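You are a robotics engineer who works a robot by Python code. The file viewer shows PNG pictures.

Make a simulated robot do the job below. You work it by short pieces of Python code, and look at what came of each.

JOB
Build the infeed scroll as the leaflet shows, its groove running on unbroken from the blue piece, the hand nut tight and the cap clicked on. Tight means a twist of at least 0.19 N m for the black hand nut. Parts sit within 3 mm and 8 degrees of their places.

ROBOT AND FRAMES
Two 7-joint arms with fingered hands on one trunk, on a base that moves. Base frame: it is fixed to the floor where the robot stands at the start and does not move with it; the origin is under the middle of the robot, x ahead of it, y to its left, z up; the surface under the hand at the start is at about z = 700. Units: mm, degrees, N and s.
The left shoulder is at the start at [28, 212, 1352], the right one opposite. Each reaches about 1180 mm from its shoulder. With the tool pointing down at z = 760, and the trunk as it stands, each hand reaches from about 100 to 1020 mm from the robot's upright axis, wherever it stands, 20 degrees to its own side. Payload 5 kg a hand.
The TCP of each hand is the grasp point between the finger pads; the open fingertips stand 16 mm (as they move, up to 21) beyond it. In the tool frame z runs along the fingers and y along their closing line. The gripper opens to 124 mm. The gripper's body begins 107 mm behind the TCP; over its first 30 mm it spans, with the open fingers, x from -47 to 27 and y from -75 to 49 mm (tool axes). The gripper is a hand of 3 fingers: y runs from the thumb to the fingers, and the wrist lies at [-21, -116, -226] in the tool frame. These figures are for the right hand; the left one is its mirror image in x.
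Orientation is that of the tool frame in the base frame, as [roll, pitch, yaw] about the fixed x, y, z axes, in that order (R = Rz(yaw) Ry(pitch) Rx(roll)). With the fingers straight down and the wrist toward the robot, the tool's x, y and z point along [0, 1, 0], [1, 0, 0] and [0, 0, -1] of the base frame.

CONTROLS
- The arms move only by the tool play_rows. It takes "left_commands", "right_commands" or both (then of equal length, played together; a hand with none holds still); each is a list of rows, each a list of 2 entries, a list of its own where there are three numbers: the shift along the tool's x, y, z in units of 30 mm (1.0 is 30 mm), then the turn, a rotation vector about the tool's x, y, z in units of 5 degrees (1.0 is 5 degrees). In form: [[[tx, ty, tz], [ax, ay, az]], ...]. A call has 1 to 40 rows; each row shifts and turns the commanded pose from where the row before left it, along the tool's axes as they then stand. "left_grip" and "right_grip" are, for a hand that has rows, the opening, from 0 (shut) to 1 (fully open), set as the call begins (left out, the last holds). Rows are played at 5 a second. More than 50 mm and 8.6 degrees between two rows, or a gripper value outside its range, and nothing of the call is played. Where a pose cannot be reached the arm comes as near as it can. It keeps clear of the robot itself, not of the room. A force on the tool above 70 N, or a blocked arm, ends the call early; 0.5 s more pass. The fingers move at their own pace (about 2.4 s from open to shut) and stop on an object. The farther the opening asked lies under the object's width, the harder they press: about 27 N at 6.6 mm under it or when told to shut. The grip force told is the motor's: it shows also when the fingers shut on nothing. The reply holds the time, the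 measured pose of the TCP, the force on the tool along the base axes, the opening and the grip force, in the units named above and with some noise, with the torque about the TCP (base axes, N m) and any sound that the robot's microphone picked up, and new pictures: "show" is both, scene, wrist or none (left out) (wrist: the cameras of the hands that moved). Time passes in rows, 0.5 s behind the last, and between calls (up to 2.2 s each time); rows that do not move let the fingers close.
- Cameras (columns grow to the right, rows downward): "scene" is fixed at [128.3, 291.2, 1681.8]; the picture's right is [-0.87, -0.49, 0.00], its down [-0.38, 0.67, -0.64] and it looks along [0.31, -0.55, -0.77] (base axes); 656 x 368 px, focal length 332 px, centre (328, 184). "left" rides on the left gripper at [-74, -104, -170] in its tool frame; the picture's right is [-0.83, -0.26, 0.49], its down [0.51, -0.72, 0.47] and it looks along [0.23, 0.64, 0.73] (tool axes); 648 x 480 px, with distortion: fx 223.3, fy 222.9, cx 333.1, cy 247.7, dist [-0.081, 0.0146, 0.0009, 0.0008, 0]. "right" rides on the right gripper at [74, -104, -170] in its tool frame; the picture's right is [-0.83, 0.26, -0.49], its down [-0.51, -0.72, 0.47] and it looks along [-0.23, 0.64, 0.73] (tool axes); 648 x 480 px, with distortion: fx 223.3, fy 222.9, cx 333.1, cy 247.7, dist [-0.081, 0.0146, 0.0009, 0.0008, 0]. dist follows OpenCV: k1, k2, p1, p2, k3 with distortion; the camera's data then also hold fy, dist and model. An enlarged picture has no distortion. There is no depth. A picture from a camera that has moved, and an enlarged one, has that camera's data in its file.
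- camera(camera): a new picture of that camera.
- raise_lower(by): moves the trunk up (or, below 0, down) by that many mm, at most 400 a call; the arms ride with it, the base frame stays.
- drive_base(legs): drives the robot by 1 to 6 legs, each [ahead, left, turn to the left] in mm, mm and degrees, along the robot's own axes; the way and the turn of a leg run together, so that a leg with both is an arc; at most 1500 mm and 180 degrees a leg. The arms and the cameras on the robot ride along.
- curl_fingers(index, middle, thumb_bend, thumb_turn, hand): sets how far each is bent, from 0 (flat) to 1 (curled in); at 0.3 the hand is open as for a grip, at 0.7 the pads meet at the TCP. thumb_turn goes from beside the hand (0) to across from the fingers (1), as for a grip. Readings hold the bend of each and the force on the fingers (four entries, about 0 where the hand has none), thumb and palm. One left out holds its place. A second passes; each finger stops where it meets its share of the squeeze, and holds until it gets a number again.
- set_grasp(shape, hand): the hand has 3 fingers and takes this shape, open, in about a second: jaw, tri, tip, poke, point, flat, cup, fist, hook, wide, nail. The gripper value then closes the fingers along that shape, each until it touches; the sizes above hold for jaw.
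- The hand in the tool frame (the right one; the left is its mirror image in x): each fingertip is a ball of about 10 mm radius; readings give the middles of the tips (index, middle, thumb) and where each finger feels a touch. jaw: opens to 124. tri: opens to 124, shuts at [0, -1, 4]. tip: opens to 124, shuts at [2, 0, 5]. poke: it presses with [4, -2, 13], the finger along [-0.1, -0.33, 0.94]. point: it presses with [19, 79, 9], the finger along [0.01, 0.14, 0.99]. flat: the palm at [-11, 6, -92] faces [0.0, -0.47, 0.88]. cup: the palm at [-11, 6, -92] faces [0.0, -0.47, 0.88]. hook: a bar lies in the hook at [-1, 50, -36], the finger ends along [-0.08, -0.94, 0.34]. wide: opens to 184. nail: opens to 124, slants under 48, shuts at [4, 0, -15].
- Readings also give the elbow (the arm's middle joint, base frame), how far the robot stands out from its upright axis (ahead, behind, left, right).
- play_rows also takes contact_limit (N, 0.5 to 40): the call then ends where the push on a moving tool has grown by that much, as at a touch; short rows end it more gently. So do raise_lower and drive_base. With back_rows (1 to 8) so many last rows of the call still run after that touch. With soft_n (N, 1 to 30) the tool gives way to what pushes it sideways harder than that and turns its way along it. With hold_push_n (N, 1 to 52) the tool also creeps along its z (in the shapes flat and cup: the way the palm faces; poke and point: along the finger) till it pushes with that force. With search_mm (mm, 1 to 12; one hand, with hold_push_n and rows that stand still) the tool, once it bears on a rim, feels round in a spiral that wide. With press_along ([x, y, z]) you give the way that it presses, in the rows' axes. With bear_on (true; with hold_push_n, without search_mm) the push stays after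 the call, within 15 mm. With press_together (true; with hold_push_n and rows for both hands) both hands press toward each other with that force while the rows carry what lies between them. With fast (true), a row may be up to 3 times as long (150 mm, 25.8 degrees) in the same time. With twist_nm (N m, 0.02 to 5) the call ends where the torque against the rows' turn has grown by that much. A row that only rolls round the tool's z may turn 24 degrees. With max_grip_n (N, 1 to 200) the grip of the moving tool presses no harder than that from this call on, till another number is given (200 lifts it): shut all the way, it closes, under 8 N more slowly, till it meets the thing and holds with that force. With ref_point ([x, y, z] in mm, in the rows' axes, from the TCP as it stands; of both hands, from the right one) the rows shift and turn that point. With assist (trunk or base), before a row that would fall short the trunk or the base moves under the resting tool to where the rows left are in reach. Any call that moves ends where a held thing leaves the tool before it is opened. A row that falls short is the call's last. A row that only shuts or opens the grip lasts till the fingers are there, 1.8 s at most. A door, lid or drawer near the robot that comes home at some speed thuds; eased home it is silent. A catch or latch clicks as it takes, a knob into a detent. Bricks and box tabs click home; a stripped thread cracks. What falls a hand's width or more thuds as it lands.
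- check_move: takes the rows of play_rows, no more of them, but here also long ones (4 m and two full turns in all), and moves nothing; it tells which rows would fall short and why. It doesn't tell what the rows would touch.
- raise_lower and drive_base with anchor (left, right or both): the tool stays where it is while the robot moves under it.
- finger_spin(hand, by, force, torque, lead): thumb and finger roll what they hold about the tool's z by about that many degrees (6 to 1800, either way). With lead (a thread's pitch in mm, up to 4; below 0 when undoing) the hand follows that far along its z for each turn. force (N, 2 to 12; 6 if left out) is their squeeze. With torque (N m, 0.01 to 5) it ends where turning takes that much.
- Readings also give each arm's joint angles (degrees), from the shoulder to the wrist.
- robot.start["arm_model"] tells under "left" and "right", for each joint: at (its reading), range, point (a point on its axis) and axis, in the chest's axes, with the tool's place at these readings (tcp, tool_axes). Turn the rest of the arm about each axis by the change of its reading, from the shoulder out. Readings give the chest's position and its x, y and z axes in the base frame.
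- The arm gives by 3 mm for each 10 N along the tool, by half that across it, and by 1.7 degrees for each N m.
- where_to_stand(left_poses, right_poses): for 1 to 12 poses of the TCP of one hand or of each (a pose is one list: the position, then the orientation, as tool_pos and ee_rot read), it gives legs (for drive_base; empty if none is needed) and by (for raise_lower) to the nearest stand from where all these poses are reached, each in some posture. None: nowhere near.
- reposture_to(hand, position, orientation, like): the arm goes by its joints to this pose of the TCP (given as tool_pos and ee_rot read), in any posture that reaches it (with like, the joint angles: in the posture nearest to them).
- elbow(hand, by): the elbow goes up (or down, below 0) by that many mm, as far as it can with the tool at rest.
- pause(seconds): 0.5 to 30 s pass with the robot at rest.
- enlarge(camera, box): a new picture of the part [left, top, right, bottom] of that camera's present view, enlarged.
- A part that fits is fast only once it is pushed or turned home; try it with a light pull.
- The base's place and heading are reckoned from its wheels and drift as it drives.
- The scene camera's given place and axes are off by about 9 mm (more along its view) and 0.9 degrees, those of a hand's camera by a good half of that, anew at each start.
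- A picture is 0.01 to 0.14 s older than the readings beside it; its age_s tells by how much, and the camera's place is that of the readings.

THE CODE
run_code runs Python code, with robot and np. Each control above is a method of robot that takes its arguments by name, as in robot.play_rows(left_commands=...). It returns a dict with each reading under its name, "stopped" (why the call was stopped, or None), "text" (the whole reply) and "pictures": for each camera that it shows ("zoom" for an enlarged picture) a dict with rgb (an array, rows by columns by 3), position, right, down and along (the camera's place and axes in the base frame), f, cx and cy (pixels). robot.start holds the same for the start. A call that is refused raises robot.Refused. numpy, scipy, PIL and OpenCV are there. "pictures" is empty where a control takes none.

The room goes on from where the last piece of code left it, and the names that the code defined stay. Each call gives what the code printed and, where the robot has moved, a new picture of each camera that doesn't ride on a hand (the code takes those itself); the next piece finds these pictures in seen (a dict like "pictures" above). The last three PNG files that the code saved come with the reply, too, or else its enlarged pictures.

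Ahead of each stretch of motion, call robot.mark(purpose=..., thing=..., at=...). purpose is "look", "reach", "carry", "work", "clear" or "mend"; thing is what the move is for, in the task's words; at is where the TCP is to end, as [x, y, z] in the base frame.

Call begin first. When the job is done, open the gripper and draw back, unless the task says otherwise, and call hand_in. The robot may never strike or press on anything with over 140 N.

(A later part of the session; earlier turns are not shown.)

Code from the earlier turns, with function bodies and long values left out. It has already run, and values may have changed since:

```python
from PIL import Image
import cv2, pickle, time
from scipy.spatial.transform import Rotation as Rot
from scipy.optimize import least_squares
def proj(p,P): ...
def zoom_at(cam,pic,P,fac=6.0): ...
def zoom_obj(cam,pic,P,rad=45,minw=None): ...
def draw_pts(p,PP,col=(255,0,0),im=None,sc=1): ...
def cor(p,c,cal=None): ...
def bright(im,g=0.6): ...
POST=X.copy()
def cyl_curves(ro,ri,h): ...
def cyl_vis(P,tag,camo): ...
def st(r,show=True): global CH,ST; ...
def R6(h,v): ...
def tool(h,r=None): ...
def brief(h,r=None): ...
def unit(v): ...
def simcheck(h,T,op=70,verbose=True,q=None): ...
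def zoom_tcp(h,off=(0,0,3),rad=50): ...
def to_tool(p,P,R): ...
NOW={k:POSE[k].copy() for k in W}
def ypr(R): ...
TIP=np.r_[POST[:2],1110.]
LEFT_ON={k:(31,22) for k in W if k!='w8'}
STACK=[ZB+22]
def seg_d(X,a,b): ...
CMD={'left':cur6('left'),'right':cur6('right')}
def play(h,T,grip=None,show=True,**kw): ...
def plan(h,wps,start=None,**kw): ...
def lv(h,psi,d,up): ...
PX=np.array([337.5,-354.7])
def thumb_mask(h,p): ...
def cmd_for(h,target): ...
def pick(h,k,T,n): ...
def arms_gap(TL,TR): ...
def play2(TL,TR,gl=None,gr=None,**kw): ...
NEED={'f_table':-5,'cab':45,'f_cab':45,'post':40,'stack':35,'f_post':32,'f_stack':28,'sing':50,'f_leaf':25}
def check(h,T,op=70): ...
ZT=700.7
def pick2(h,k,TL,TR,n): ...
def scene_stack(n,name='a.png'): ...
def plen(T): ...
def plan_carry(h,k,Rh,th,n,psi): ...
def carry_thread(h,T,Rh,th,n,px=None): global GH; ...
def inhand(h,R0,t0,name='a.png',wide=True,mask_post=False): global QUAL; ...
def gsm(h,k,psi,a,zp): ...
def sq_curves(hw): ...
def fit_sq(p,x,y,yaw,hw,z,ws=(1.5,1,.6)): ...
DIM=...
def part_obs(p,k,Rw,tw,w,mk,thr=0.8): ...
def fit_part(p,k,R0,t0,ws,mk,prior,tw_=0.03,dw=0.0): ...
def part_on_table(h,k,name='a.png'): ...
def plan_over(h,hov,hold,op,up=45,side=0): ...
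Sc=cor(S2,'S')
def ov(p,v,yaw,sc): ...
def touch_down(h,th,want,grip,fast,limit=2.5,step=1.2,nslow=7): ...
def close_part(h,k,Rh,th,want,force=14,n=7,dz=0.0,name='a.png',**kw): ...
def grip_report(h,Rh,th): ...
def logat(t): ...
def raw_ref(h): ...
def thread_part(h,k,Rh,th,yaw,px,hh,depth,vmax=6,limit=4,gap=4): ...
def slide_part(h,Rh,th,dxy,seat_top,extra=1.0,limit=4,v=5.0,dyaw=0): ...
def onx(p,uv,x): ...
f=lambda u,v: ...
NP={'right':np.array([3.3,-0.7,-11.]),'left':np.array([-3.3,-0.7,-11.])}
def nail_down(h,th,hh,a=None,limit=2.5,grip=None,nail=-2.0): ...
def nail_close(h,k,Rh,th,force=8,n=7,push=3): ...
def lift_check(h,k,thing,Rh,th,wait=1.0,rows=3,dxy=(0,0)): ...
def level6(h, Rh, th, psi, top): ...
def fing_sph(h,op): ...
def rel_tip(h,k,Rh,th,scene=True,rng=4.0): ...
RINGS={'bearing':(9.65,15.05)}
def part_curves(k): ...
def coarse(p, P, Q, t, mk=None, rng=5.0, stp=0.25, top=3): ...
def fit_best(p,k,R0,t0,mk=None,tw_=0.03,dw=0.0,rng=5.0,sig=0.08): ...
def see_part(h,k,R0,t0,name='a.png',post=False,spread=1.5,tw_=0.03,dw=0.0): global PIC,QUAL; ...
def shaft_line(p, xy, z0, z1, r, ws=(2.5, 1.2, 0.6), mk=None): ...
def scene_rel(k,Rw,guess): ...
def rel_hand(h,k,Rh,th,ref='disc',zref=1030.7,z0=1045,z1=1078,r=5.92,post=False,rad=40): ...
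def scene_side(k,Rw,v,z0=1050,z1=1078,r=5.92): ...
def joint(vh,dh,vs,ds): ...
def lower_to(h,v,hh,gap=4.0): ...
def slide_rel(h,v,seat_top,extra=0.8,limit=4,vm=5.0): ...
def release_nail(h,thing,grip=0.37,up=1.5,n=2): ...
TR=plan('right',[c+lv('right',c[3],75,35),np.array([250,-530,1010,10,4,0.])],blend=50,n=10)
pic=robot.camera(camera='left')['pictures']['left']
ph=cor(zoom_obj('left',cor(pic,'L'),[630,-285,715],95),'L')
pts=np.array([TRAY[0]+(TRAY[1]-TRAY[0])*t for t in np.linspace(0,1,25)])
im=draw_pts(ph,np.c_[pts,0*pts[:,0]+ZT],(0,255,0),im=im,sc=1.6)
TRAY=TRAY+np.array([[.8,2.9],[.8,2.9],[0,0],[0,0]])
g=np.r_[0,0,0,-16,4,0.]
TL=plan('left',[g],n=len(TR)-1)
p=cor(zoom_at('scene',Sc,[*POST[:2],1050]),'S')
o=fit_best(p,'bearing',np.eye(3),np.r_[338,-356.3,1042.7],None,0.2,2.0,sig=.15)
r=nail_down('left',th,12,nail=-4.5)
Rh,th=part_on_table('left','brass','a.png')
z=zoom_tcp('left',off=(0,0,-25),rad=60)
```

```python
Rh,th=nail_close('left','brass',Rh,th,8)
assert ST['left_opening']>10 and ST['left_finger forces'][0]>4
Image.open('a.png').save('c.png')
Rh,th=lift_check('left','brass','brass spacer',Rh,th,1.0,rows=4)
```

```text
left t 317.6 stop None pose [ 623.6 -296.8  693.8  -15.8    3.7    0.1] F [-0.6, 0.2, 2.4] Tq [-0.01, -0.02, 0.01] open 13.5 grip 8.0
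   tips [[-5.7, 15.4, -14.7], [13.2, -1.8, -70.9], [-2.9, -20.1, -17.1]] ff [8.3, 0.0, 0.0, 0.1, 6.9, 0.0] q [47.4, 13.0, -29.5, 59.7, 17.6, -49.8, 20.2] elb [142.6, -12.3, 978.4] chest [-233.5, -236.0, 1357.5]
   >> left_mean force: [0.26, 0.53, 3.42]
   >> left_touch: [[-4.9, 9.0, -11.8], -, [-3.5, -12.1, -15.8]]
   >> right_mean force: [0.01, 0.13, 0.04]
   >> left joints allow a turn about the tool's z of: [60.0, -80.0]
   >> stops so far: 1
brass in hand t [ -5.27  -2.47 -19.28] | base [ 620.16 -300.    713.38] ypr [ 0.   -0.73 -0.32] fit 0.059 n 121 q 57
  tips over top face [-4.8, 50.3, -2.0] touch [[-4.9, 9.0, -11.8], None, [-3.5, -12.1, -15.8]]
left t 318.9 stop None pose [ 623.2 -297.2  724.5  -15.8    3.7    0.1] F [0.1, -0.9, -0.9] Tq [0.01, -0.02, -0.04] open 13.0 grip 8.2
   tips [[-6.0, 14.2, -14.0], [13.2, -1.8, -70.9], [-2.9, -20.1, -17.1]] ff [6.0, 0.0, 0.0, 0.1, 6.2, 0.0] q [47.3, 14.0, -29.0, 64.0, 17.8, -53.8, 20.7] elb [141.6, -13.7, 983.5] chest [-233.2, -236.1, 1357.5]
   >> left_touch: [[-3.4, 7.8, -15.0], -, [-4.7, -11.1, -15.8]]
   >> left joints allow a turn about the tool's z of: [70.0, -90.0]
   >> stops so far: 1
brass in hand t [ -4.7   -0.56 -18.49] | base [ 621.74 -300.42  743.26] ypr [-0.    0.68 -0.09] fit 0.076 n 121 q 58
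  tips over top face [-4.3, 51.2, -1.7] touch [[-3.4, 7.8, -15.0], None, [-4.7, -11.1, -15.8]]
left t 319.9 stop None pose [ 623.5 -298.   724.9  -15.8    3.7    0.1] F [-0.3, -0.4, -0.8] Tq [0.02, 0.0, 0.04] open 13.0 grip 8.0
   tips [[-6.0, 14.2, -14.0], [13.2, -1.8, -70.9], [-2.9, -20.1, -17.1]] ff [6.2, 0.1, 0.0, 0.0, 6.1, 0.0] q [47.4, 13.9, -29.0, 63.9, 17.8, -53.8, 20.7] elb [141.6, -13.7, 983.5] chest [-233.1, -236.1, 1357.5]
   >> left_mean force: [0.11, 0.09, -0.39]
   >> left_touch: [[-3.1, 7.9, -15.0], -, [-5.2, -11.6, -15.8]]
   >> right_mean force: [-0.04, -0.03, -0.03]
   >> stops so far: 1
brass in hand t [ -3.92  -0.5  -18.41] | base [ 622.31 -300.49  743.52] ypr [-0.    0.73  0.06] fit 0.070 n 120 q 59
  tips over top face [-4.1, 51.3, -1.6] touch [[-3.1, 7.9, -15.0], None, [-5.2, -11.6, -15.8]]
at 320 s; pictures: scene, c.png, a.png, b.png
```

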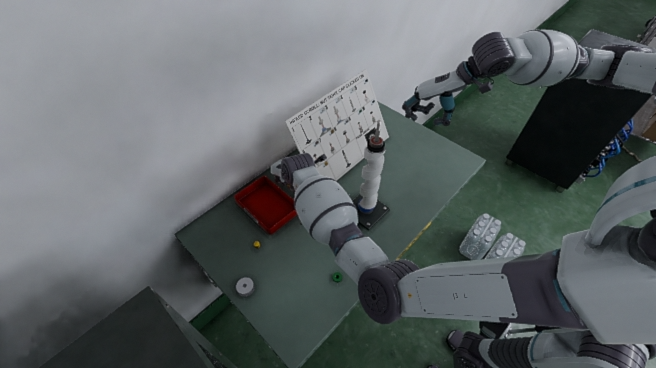

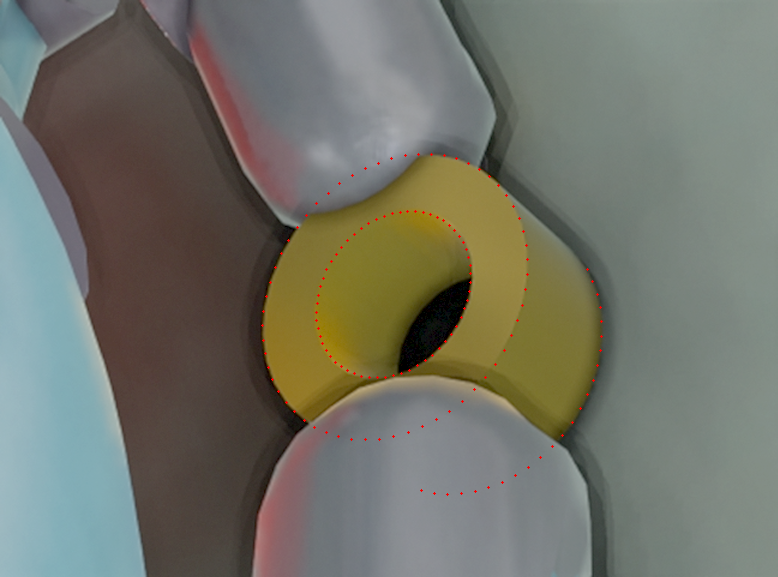

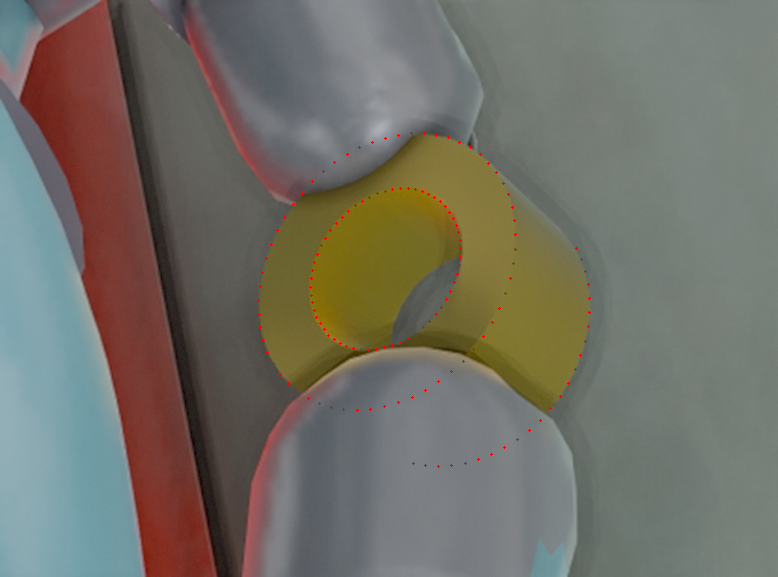

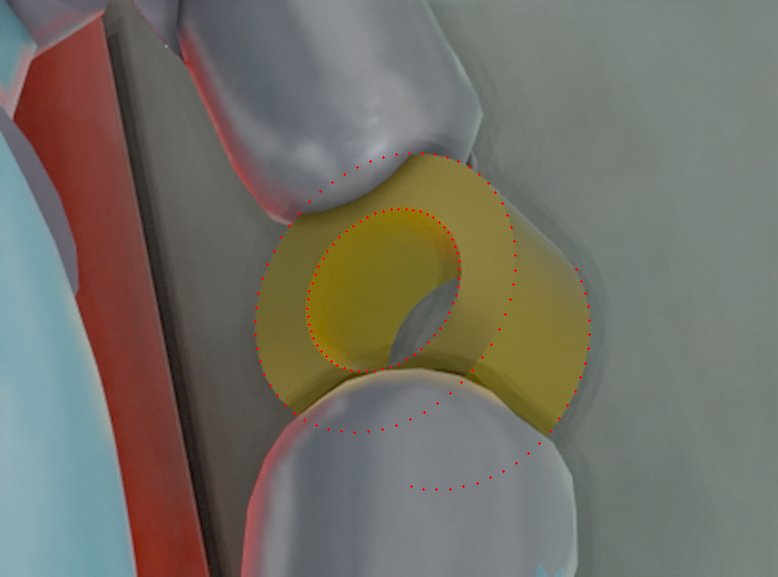

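```python
IGN=set(); th=np.array([-4.4,-0.7,-18.5])
NEED.update(post=50,stack=50)
for psi in (-35,-50):
    hov=level6('left',Rh,th,psi,[338,-355.5,TIP[2]+12+14]); print(hov)
    T=plan_over('left',hov,(th,11,12),14,up=45); print('gap',min(arms_gap(np.vstack([T,T[-1]-[0,0,85,0,0,0]]),np.array([CMD['right']]))))
```

```text
[ 340.6  -353.36 1118.57  -35.      3.56   -0.62]
cost 25.2 len 540
rows 15 ikerr 0 q [  52.   19.  -29.  126.   33. -108.   30.] elb [ 170.   26. 1013.] {'post': (55, 7), 'stack': (64, 5), 'f_post': (10, 15), 'f_leaf': (25, 4), 'f_table': (26, 0), 'f_tray': (18, 0), 'lim6': (37, 15)}
  mid-way {'f_post': 40, 'f_leaf': 25}
every row is in reach
held clearance 24
gap 109
[ 341.06 -354.11 1118.57  -50.      3.56   -0.62]
cost 25.0 len 529
rows 15 ikerr 0 q [  53.   22.  -28.  124.   45. -102.   19.] elb [ 176.   45. 1023.] {'post': (51, 7), 'stack': (61, 5), 'f_post': (10, 15), 'f_leaf': (25, 4), 'f_table': (26, 0), 'f_tray': (18, 0), 'lim6': (64, 15)}
  mid-way {'f_post': 41, 'f_leaf': 25}
every row is in reach
held clearance 21
gap 104
at 320 s; pictures: scene
```

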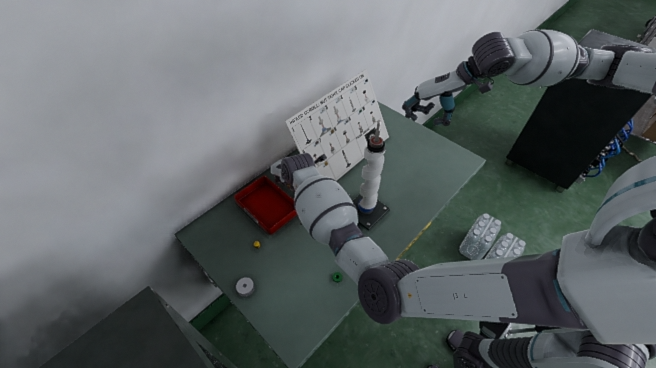

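```python
r=play('left',T); assert not r['stopped']
Rh,th,vh,dh=rel_hand('left','brass',Rh,th,ref='bearing',zref=1042.7,z0=1052,z1=1078,rad=32)
z=zoom_at('scene',Sc,[*POST[:2],1110]); Image.fromarray(bright(z['rgb'],.7)).save('c.png')
```

```text
left t 323.1 stop None pose [ 341.4 -352.5 1119.1  -50.     3.5   -0.4] F [-0.2, 0.2, 0.3] Tq [-0.01, -0.01, 0.01] open 13.0 grip 8.1
   tips [[-5.9, 14.8, -15.1], [13.2, -1.8, -70.9], [-2.9, -20.1, -17.1]] ff [6.7, 0.0, 0.1, 0.1, 6.8, 0.0] q [53.1, 21.8, -28.6, 123.5, 45.0, -102.2, 18.9] elb [181.2, 47.2, 1024.2] chest [-232.9, -236.1, 1357.2]
   >> left_touch: [[-3.7, 7.9, -13.8], -, [-5.6, -12.1, -15.2]]
   >> left joints allow a turn about the tool's z of: [210.0, -160.0]
   >> stops so far: 1
brass in hand t [ -5.93  -2.14 -19.99] | base [ 336.34 -353.77 1139.4 ] ypr [-34.17  -0.21   0.16] fit 0.062 n 115 q 58
bearing [ 337.98 -355.88 1042.8 ] q 94 shaft [ 338.07 -355.64] 6.02 | part - tip [-1.73  1.87 27.99]
at 323 s; pictures: scene, a.png, b.png, c.png
```

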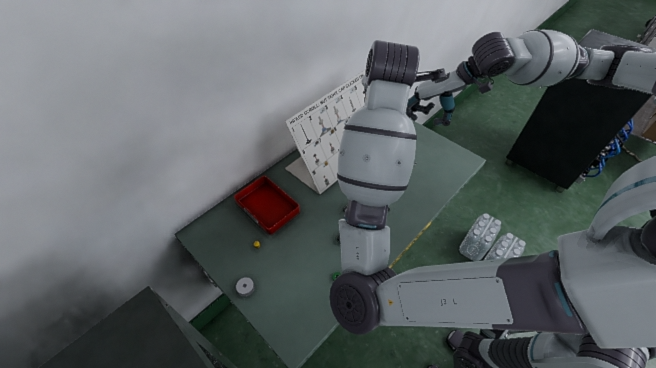

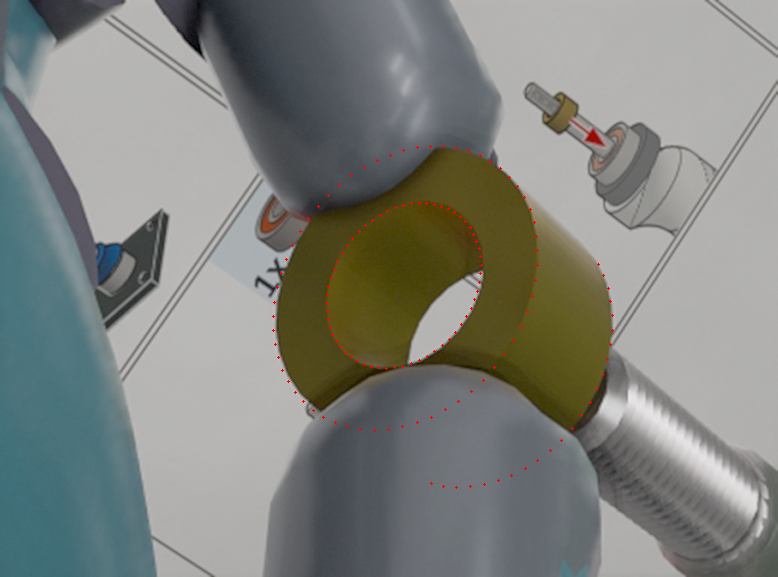

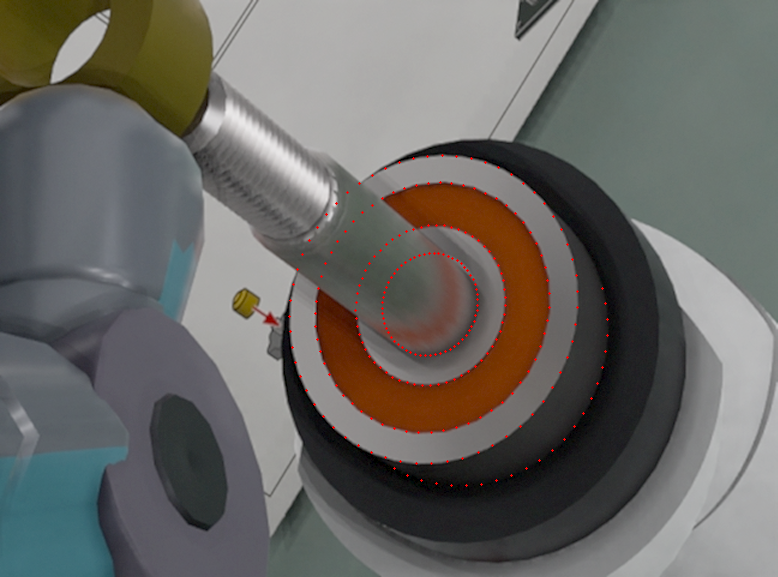

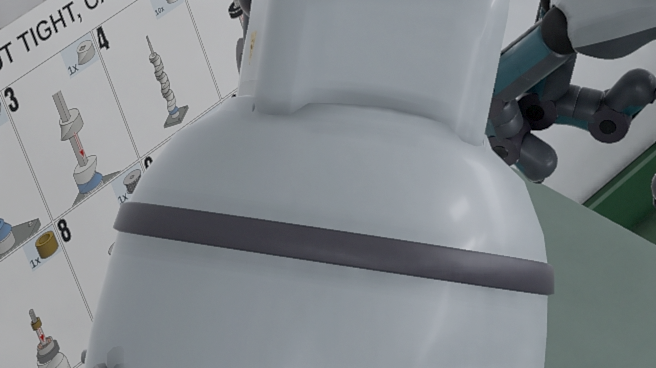

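```python
v=vh+dh*1.0; print(v)
r=slide_rel('left',v,1054.7,extra=0.3)
Rh,th=see_part('left','brass',Rh,th,'a.png',post=True)
z=zoom_tcp('left',off=(0,0,-25),rad=50); Image.fromarray(bright(z['rgb'],.6)).save('b.png')
```

```text
[-1.15  1.67 27.21]
rows 20 way 84.1
left t 327.4 stop None pose [ 342.8 -355.8 1034.7  -50.1    3.6   -0.4] F [-0.4, 0.3, 1.8] Tq [-0.03, -0.01, 0.0] open 13.1 grip 7.9
   tips [[-5.5, 14.3, -14.7], [13.2, -1.8, -70.9], [-2.9, -20.1, -17.1]] ff [7.2, 0.0, 0.1, 0.0, 8.0, 0.0] q [45.6, 23.8, -31.0, 121.8, 40.3, -93.4, 15.7] elb [136.9, 74.6, 992.0] chest [-233.0, -236.1, 1357.3]
   >> left_touch: [[-4.1, 7.8, -13.5], -, [-3.9, -11.9, -14.7]]
   >> left joints allow a turn about the tool's z of: [210.0, -50.0]
   >> stops so far: 1
went 84.0
brass in hand t [ -3.64  -0.89 -19.61] | base [ 340.3  -356.55 1054.49] ypr [-34.27   0.67  -0.08] fit 0.043 n 79 q 48
at 327 s; pictures: scene, a.png, b.png
```

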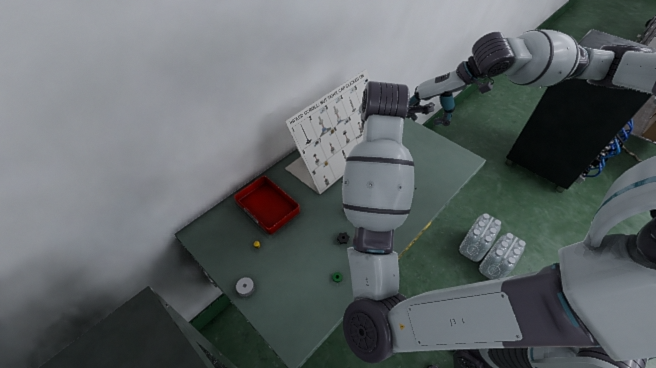

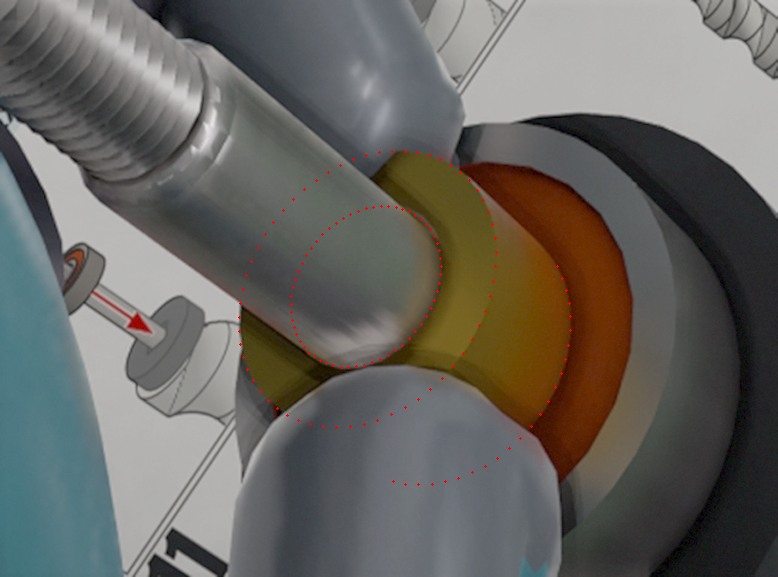

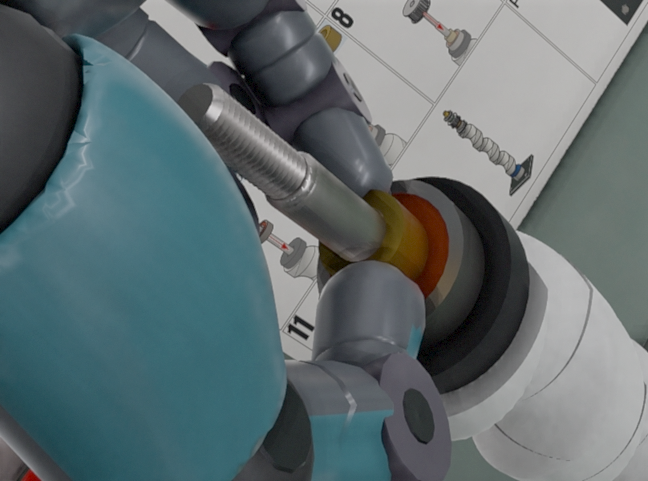

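```python
release_nail('left','brass spacer',grip=0.32,n=3); STACK[0]=1054.7
IGN={'pulley'}; c=CMD['left']
for psi in (-10,10,25,40):
    g=gsm('left','pulley',psi,0,12.5)
    T=plan('left',[c+lv('left',c[3],75,35),(c+g)/2+[20,0,0,0,0,0],g+[0,-10,60,0,0,0],g],blend=[30,400,25])
    print(psi,end=' '); q,_,_=simcheck('left',T,66)
    hov=g.copy(); hov[:3]=[*PX,TIP[2]+28]; hov[3]=-50
    T2=plan('left',[g+[0,0,45,0,0,0],(g+hov)/2+[20,-20,100,0,0,0],hov+[20,40,10,0,0,0],hov,hov-[0,0,70,0,0,0]],start=g,blend=[30,400,30,1])
    print('    ',end=' '); simcheck('left',T2,45,q=q)
```

```text
left t 328.5 stop None pose [ 342.7 -355.7 1035.1  -49.9    3.7   -0.3] F [0.4, 0.5, -0.3] Tq [0.01, 0.0, -0.02] open 31.1 grip 0.0
   tips [[-5.0, 24.1, -13.5], [12.2, -3.0, -66.6], [-2.9, -28.7, -15.1]] ff [0.0, 0.1, 0.0, 0.1, 0.1, 0.0] q [45.7, 23.7, -31.0, 121.8, 40.4, -93.5, 15.7] elb [136.9, 74.6, 992.0] chest [-232.9, -236.1, 1357.2]
   >> left_mean force: [0.17, -0.21, 0.7]
   >> right_mean force: [0.18, -0.09, 0.11]
   >> left joints allow a turn about the tool's z of: [210.0, -50.0]
   >> stops so far: 1
-10 rows 17 ikerr 0 q [ 22.  38.  -8.  83.  33. -52.   8.] elb [ -2. 222. 981.] {'cab': (64, 14), 'f_post': (0, 0), 'f_table': (0, 17), 'f_stack': (0, 0)}
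     rows 19 ikerr 0 q [ 50.  24. -33. 124.  40. -98.  18.] elb [ 160.   69. 1013.] {'cab': (59, 4), 'f_post': (-5, 19), 'f_table': (17, 0), 'f_stack': (16, 19), 'lim6': (53, 16)}
10 rows 17 ikerr 0 q [ 22.  33.  -7.  86.  15. -59.  33.] elb [ -8. 193. 960.] {'f_post': (0, 0), 'f_table': (0, 17), 'f_stack': (0, 0)}
     rows 19 ikerr 0 q [ 49.  23. -32. 124.  39. -99.  17.] elb [ 155.   61. 1006.] {'f_post': (-5, 19), 'f_table': (17, 0), 'f_stack': (16, 19), 'lim6': (47, 16)}
25 rows 17 ikerr 0 q [ 23.  30.  -7.  86.   4. -67.  48.] elb [ -3. 168. 949.] {'f_post': (0, 0), 'f_table': (0, 17), 'f_stack': (0, 0)}
     rows 19 ikerr 0 q [ 48.  22. -31. 124.  38. -99.  16.] elb [ 151.   54. 1001.] {'f_post': (-5, 19), 'f_table': (17, 0), 'f_stack': (16, 19), 'lim6': (43, 15)}
40 rows 17 ikerr 0 q [ 26.  27.  -7.  85.  -4. -75.  61.] elb [ 10. 141. 941.] {'f_post': (0, 0), 'f_table': (0, 17), 'f_stack': (0, 0)}
     rows 20 ikerr 0 q [  48.   21.  -30.  124.   38. -100.   15.] elb [146.  47. 995.] {'f_post': (-5, 20), 'f_table': (17, 0), 'f_stack': (16, 20), 'lim6': (38, 16)}
at 328 s; pictures: scene
```

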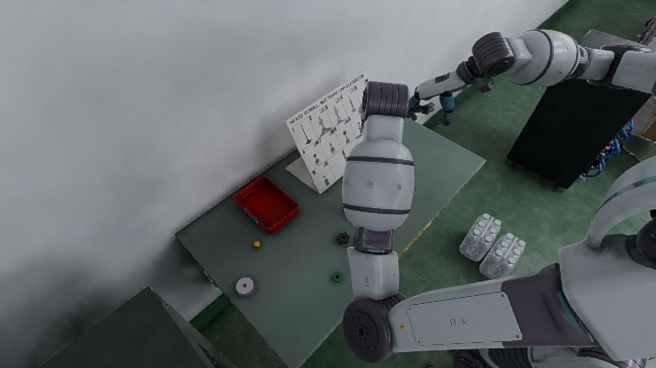

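```python
g=gsm('left','pulley',0,0,13.5)
T=plan('left',[c+lv('left',c[3],75,35),(c+g)/2+[20,0,10,0,0,0],g+[0,0,42,0,0,0]],blend=[30,400]); check('left',T,47)
robot.mark(purpose='reach',thing='pulley',at=g[:3].tolist())
r=play('left',T); assert not r['stopped']
r=st(robot.set_grasp(shape='tri',hand='left'))
Rh,th=part_on_table('left','pulley','a.png')
p=cor(zoom_at('scene',Sc,[*POST[:2],1060]),'S'); Image.fromarray(cv2.resize(bright(p['rgb'],.6),None,fx=1.5,fy=1.5,interpolation=cv2.INTER_CUBIC)).save('c.png')
def seat_check(k,znom):
    p=cor(zoom_at('scene',Sc,[*POST[:2],znom]),'S'); o=fit_best(p,k,np.eye(3),np.r_[338,-356.3,znom],None,0.2,2.0,sig=.15)
    d=unit(o[2]-p['position']); X=o[2]+d*((np.r_[338.06,-356.38]-o[2][:2])@d[:2])/(d[:2]@d[:2]); print(k,'on the axis at',X,'nominal',znom,'q %.0f'%o[0],'tilt',ypr(o[1])[1:]); return X
seat_check('brass',1054.7)
```

```text
rows 16 ikerr 0 q [ 22.  37.  -6.  90.  25. -60.  22.] elb [ -5. 220. 978.] {'f_post': (0, 0), 'f_table': (60, 16), 'f_stack': (-11, 0)}
  mid-way {'f_stack': 49}
every row is in reach
left t 332.3 stop None pose [538.4  73.7 758.5  -0.4   0.1   0.3] F [0.1, 0.3, -0.1] Tq [-0.03, 0.01, -0.01] open 39.8 grip 0.0
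   tips [[-4.5, 30.1, -14.0], [13.2, -4.1, -56.8], [-2.7, -30.2, -15.2]] ff [0.1, 0.0, 0.0, 0.1, 0.0, 0.1] q [22.1, 36.9, -6.4, 89.4, 25.0, -59.8, 21.3] elb [-1.8, 215.4, 978.5] chest [-233.3, -236.1, 1357.9]
   >> left joints allow a turn about the tool's z of: [180.0, -190.0]
   >> stops so far: 1
pulley in hand t [ 4.83 -1.55 34.15] | base [536.96  78.48 724.14] ypr [ 0.   -0.02 -0.05] fit 0.058 n 110 q 56
   off by [-0.84  0.48  3.34]
brass on the axis at [ 338.41 -356.27 1053.5 ] nominal 1054.7 q 68 tilt [-0.37  0.25]
at 336 s; pictures: scene, a.png, c.png
```

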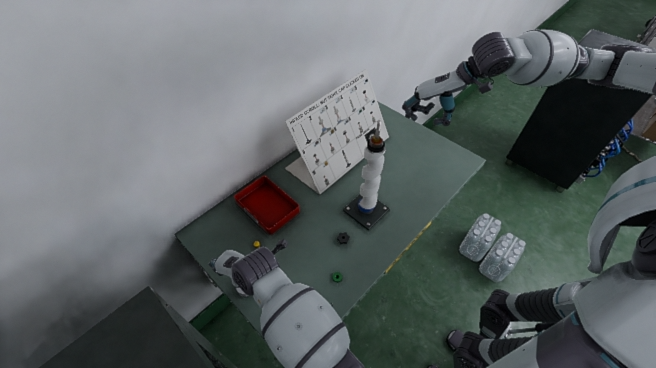

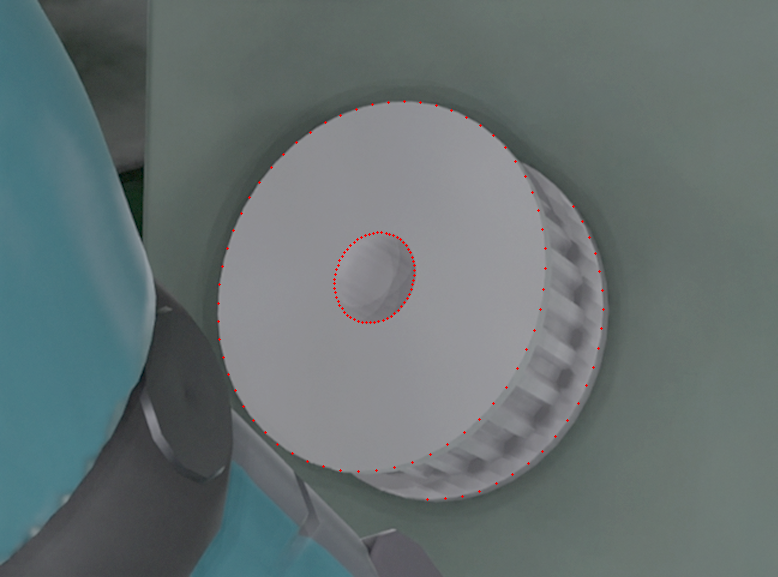

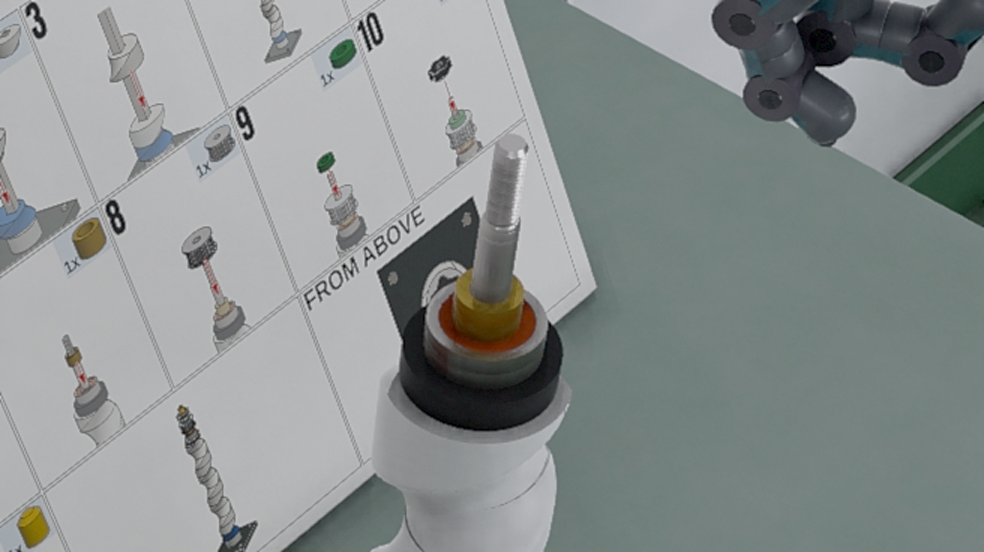

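```python
e=np.array([536.5,78.7,718.8,0,0,0.]); e=CMD['left']+0.5*((e-CMD['left'])+(cmd_for('left',e)-CMD['left']))
T=plan('left',[e],n=6,eout=3); r=play('left',T,grip=0.53); assert not r['stopped']
Rh,th=part_on_table('left','pulley','b.png'); grip_report('left',Rh,th)
assert np.hypot(th[0],th[1]-1.5)<5 and -7<th[2]<2
Rh,th=close_part('left','pulley',Rh,th,np.array([0.3,1.5,th[2]]),force=14,n=8)
```

```text
left t 339.4 stop None pose [536.4  78.  718.5   0.1  -0.1  -0.1] F [-0.2, -0.4, 0.0] Tq [0.0, -0.05, 0.0] open 66.0 grip 0.0
   tips [[-11.9, 43.2, 4.4], [12.1, 43.9, 4.2], [0.3, -41.8, 3.1]] ff [0.0, 0.0, 0.0, 0.0, 0.0, 0.0] q [21.5, 35.3, -6.9, 85.5, 23.3, -55.4, 20.9] elb [-7.9, 207.6, 969.5] chest [-233.4, -236.0, 1357.9]
   >> left joints allow a turn about the tool's z of: [170.0, -180.0]
   >> stops so far: 1
pulley in hand t [ 0.28  0.3  -5.27] | base [536.69  78.27 723.77] ypr [-0.   -0.11  0.06] fit 0.066 n 106 q 54
   off by [-1.11  0.27  2.97]
  tips over top face [-9.7, -9.5, -8.4] touch None
left t 342.3 stop None pose [536.4  79.9 718.7   0.1  -0.1  -0.1] F [0.4, -0.1, 0.3] Tq [-0.03, 0.01, 0.01] open 34.6 grip 13.4
   tips [[-12.6, 26.9, 5.1], [11.9, 26.4, 5.5], [0.0, -28.7, 4.2]] ff [6.8, 6.1, 0.0, 0.0, 12.4, 0.0] q [21.4, 35.4, -6.9, 85.5, 23.3, -55.3, 20.9] elb [-9.3, 209.8, 969.1] chest [-233.4, -236.0, 1357.9]
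   >> left_mean force: [-0.04, 0.06, -0.08]
   >> left_touch: [[-9.3, 21.7, 1.9], [10.5, 19.3, 3.7], [0.2, -22.1, -1.2]]
   >> right_mean force: [0.04, -0.13, 0.27]
   >> left joints allow a turn about the tool's z of: [170.0, -180.0]
   >> stops so far: 1
pulley in hand t [ -1.93  -1.91 -10.45] | base [534.47  77.94 729.14] ypr [-0.03  4.46 -1.62] fit 0.066 n 95 q 45
  tips over top face [-13.5, -13.2, -16.7] touch [[-9.3, 21.7, 1.9], [10.5, 19.3, 3.7], [0.2, -22.1, -1.2]]
at 342 s; pictures: scene, b.png, a.png
```

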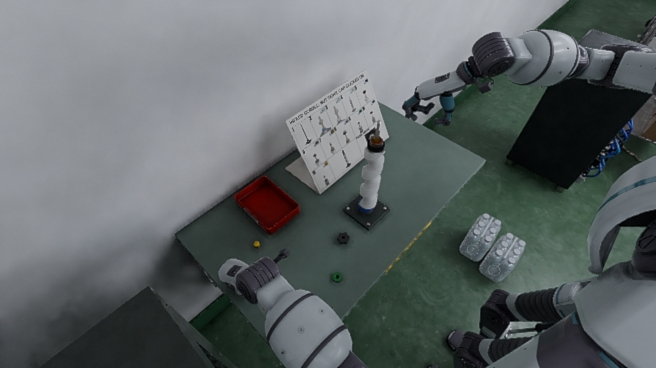

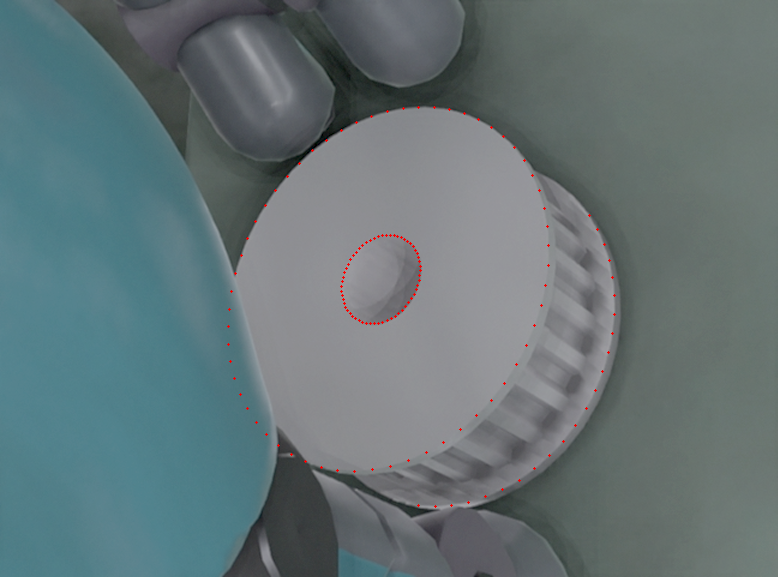

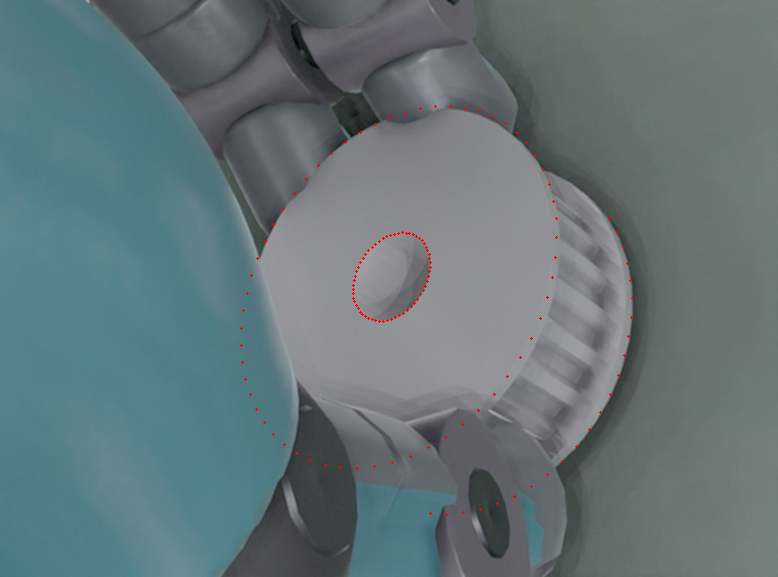

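```python
FL=[1.4]
def part_curves(k):
    if k=='nut': return nut_curves(*NUT)
    ro,ri,hh=DIM[k]; P,Q,tag=cyl_curves(ro,max(ri,0),hh)
    if ri<0:
        a,b=sq_curves(-ri); P=np.vstack([P,a]); Q=np.vstack([Q,b]); tag=np.r_[tag,np.ones(len(a))]
    for rr in RINGS.get(k,()):
        a,b,t=cyl_curves(rr,0,1); P=np.vstack([P,a[t==0]]); Q=np.vstack([Q,b[t==0]]); tag=np.r_[tag,np.ones((t==0).sum())]
    if k=='pulley':
        for z in (FL[0],hh-FL[0]):
            a,b,t=cyl_curves(ro,0,z); P=np.vstack([P,a[t==2]]); Q=np.vstack([Q,b[t==2]]); tag=np.r_[tag,t[t==2]]
    return P,Q,tag
z=zoom_tcp('left',off=th+[0,0,8],rad=34); G=z['rgb'].astype(float); G=np.clip((G-np.percentile(G,5))/(np.percentile(G,99.5)-np.percentile(G,5)),0,1)*255
Image.fromarray(cv2.resize(G.astype(np.uint8),None,fx=1.8,fy=1.8,interpolation=cv2.INTER_CUBIC)).save('b.png')
P,R=tool('left')
for ro,fl in ((25.0,1.0),(25.0,1.5),(25.0,2.0),(25.1,1.5)):
    DIM['pulley']=(ro,6.15,20.0); FL[0]=fl; R1,t1=see_part('left','pulley',Rh,th,None,tw_=0.003)
```

```text
pulley in hand t [-1.27 -0.98 -9.01] | base [535.41  78.61 727.71] ypr [-0.    3.58 -1.82] fit 0.066 n 116 q 55
pulley in hand t [ -2.01  -2.02 -10.63] | base [534.36  77.86 729.32] ypr [-0.02  4.27 -1.83] fit 0.072 n 123 q 55
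pulley in hand t [ -2.14  -2.38 -11.  ] | base [534.01  77.73 729.69] ypr [-0.07  6.   -1.49] fit 0.070 n 119 q 56
pulley in hand t [ -1.77  -1.74 -10.19] | base [534.65  78.11 728.88] ypr [-0.02  4.4  -1.85] fit 0.071 n 122 q 53
at 342 s; pictures: b.png
```

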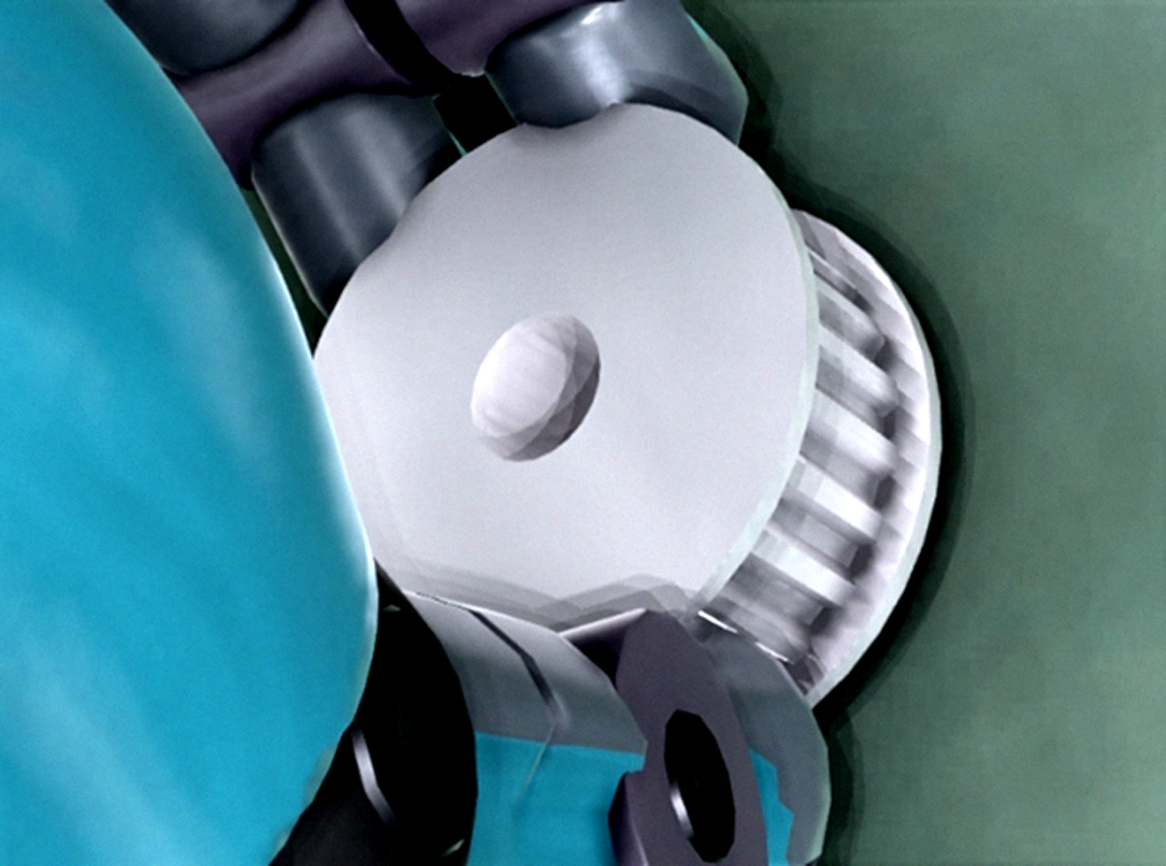

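```python
pz=to_tool(cor(z,'L'),P,R)
sets={('ro',0):[(313,358),(330,315),(430,185),(470,152),(520,124),(630,103),(680,114),(720,135),(760,170),(800,260),(806,320),(803,385),(790,450),(765,505),(735,555),(700,595)],
('ro',1):[(812,260),(819,320),(816,385),(802,450),(778,510),(745,565),(715,598)],
('ro',2):[(900,290),(928,350),(941,420),(936,500),(915,570),(875,640),(820,700)],('ri',0):[(472,400),(490,345),(555,312),(599,360),(575,425),(520,461)]}
ang=np.radians(np.arange(0,360,.25))
def res(u):
    Ra=R.T@Rot.from_rotvec([u[3],u[4],0],degrees=True).as_matrix(); out=[]
    for (rk,l),pts in sets.items():
        r_=25.0 if rk=='ro' else 6.15; zz=(0,-u[5],-20)[l]; uv=proj(pz,np.c_[r_*np.cos(ang),r_*np.sin(ang),0*ang+zz]@Ra.T+u[:3]); c0=uv.mean(0)
        for q in (np.array(pts)+.5)/1.8-.5:
            i=np.linalg.norm(uv-q,axis=1).argmin(); t_=unit(uv[(i+1)%len(uv)]-uv[i]); out.append(np.cross(t_,q-uv[i]))
    return np.array(out)
s=least_squares(res,[0,0,-7,0,3,2.],loss='soft_l1',diff_step=1e-2,x_scale=1); print(s.x,np.abs(s.fun).mean(),R@s.x[:3]+P); print(s.fun.round(1))
DIM['pulley']=(25.0,6.15,20.0); FL[0]=2.0
Ra=R.T@Rot.from_rotvec([s.x[3],s.x[4],0],degrees=True).as_matrix()
o=fit_part(pz,'pulley',Ra,s.x[:3],(.4,.3,.25),thumb_mask('left',pz),(Ra,s.x[:3]),0.003); print(o[1],ypr(R@o[0]),o[2:])
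Pp,Q,tag=part_curves('pulley'); vis=cyl_vis(Pp,tag,o[0].T@(pz['position']-o[1])); pz2=dict(pz); pz2['rgb']=G.astype(np.uint8); Image.fromarray(draw_pts(pz2,Pp[vis]@o[0].T+o[1],sc=1.8)).save('b.png')
```

```text
[ -1.62  -2.2  -10.19  -2.91   3.43   1.67] 1.1936320744696132 [534.19  78.26 728.88]
[-0.6  0.4 -0.3  0.4  0.5 -0.4 -1.3 -1.8 -0.7 -1.2 -1.5 -0.2  1.9  0.9  0.6 -1.4  0.3 -0.6 -0.2  0.5  0.7  0.3 -1.9 -1.  -0.2  1.2  2.5  2.8  1.5 -0.7 -0.5
  3.4  3.1  1.  -3.1 -3.8]
[ -1.95  -2.64 -11.04] [-0.1   3.62 -4.43] (np.float64(0.11772928202470265), 109)
at 342 s; pictures: b.png
```

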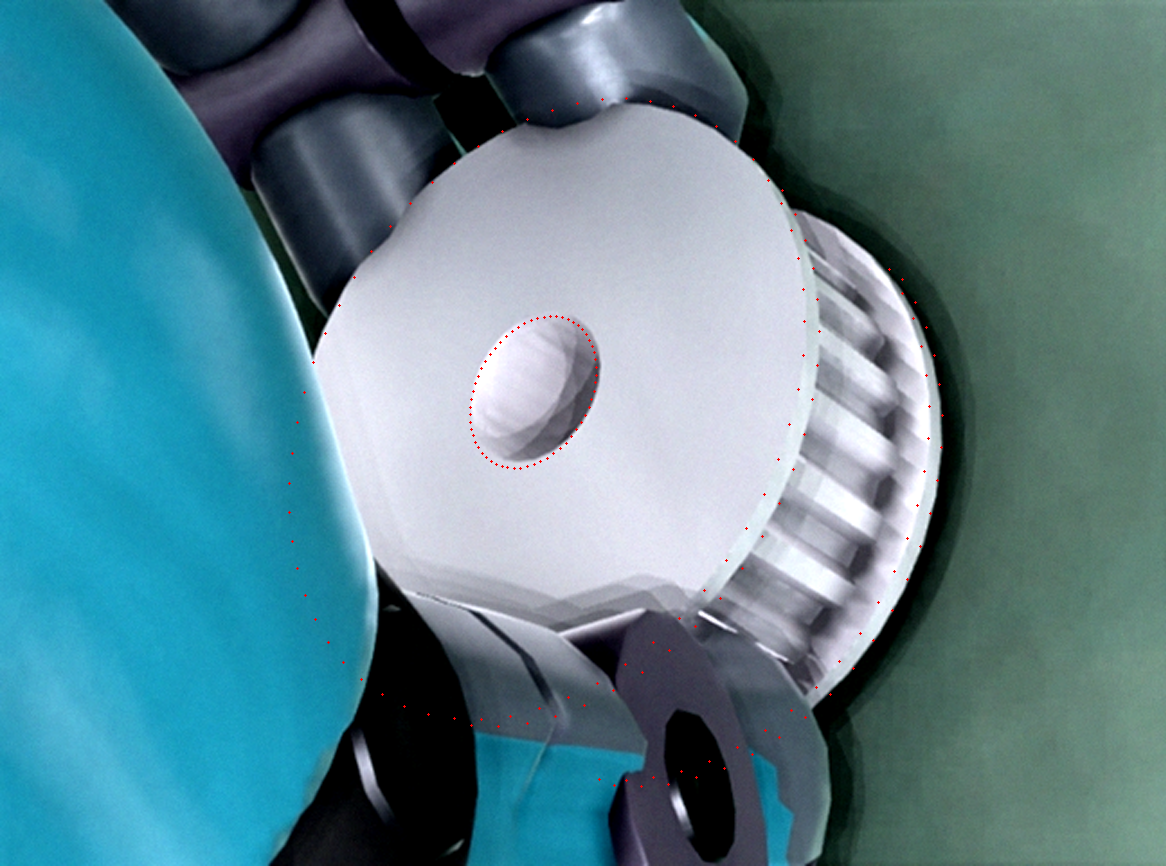

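```python
FL[0]=1.8; Rh=R.T@Rot.from_rotvec([-1.8,4.5,0],degrees=True).as_matrix(); th=np.array([-1.5,-1.5,-9.5])
LEFT_ON.pop('pulley',None); IGN=set()
hov=level6('left',Rh,th,-55,[338,-355.5,TIP[2]+20+18]); print(hov, ypr(R6('left',hov)@Rh))
T=plan_over('left',hov,(th,25,20),40,up=45); print('gap',min(arms_gap(np.vstack([T,T[-1]-[0,0,75,0,0,0]]),np.array([CMD['right']]))))
pr=cor(robot.camera(camera='right')['pictures']['right'],'R'); print(pr['position'],proj(pr,[[338,-355,1111],[338,-355,1150]]))
```

```text
[ 340.78 -356.31 1140.01  -55.     -1.89   -4.6 ] [-55.18   0.     0.  ]
cost 30.5 len 677
rows 18 ikerr 0 q [ 56.  26. -33. 126.  46. -97.  17.] elb [ 194.   74. 1053.] {'cab': (45, 7), 'f_post': (18, 18), 'f_table': (2, 0), 'f_stack': (66, 18)}
  mid-way {'cab': 45, 'f_post': 46}
every row is in reach
held clearance 24
gap 99
[ 142.31 -486.09 1187.7 ] [[265.28  55.69]
 [277.16  -1.95]]
at 342 s; pictures: scene
```

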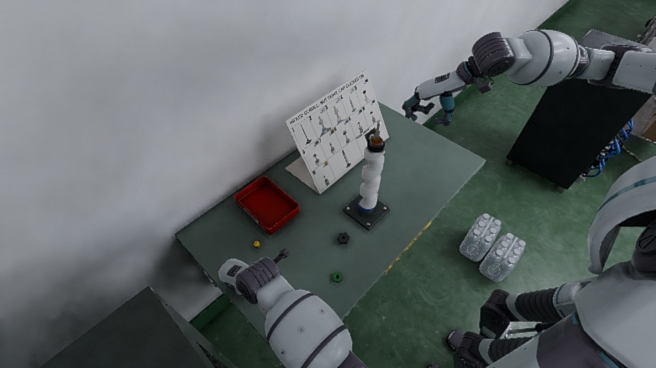

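```python
hov=level6('left',Rh,th,-55,[338,-355.5,TIP[2]+20+11])
T=plan_over('left',hov,(th,25,20),40,up=45)
robot.mark(purpose='carry',thing='pulley',at=[float(hov[0]),float(hov[1]),1066.])
r=play('left',T); assert not r['stopped']
Rh,th,vh,dh=rel_hand('left','pulley',Rh,th,ref='bearing',zref=1042.7,z0=1062,z1=1078,rad=32)
pr=cor(robot.camera(camera='right')['pictures']['right'],'R'); pq=cor(zoom_obj('right',pr,[338,-355,1112],38),'R'); Image.fromarray(cv2.resize(bright(pq['rgb'],.7),None,fx=1.6,fy=1.6,interpolation=cv2.INTER_CUBIC)).save('c.png')
```

```text
cost 30.5 len 673
rows 18 ikerr 0 q [ 55.  26. -33. 126.  46. -96.  16.] elb [ 190.   76. 1049.] {'cab': (45, 7), 'f_post': (14, 18), 'f_table': (2, 0), 'f_stack': (59, 18)}
  mid-way {'cab': 45, 'f_post': 43}
every row is in reach
held clearance 17
left t 346.3 stop None pose [ 340.9 -355.3 1131.8  -54.8   -1.6   -4.7] F [-0.6, 0.4, -1.6] Tq [0.02, 0.01, 0.01] open 35.5 grip 14.2
   tips [[-13.2, 25.9, 4.6], [12.2, 26.2, 4.0], [-1.2, -29.4, 2.9]] ff [6.8, 6.7, 0.1, 0.0, 12.9, 0.0] q [55.6, 26.3, -32.8, 125.9, 46.1, -96.0, 17.0] elb [193.1, 76.7, 1051.2] chest [-233.3, -236.0, 1357.9]
   >> left_touch: [[-8.4, 22.0, 2.3], [10.7, 19.0, 3.6], [0.1, -22.1, 0.0]]
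   >> left joints allow a turn about the tool's z of: [210.0, -40.0]
   >> stops so far: 1
pulley in hand t [-0.58  1.64 -9.48] | base [ 340.7  -356.49 1141.36] ypr [-54.95  -1.68  -0.38] fit 0.062 n 126 q 68
bearing [ 338.9  -356.06 1043.25] q 90 shaft [ 338.97 -355.88] 5.97 | part - tip [ 1.73 -0.61 29.51]
at 346 s; pictures: scene, a.png, b.png, c.png
```

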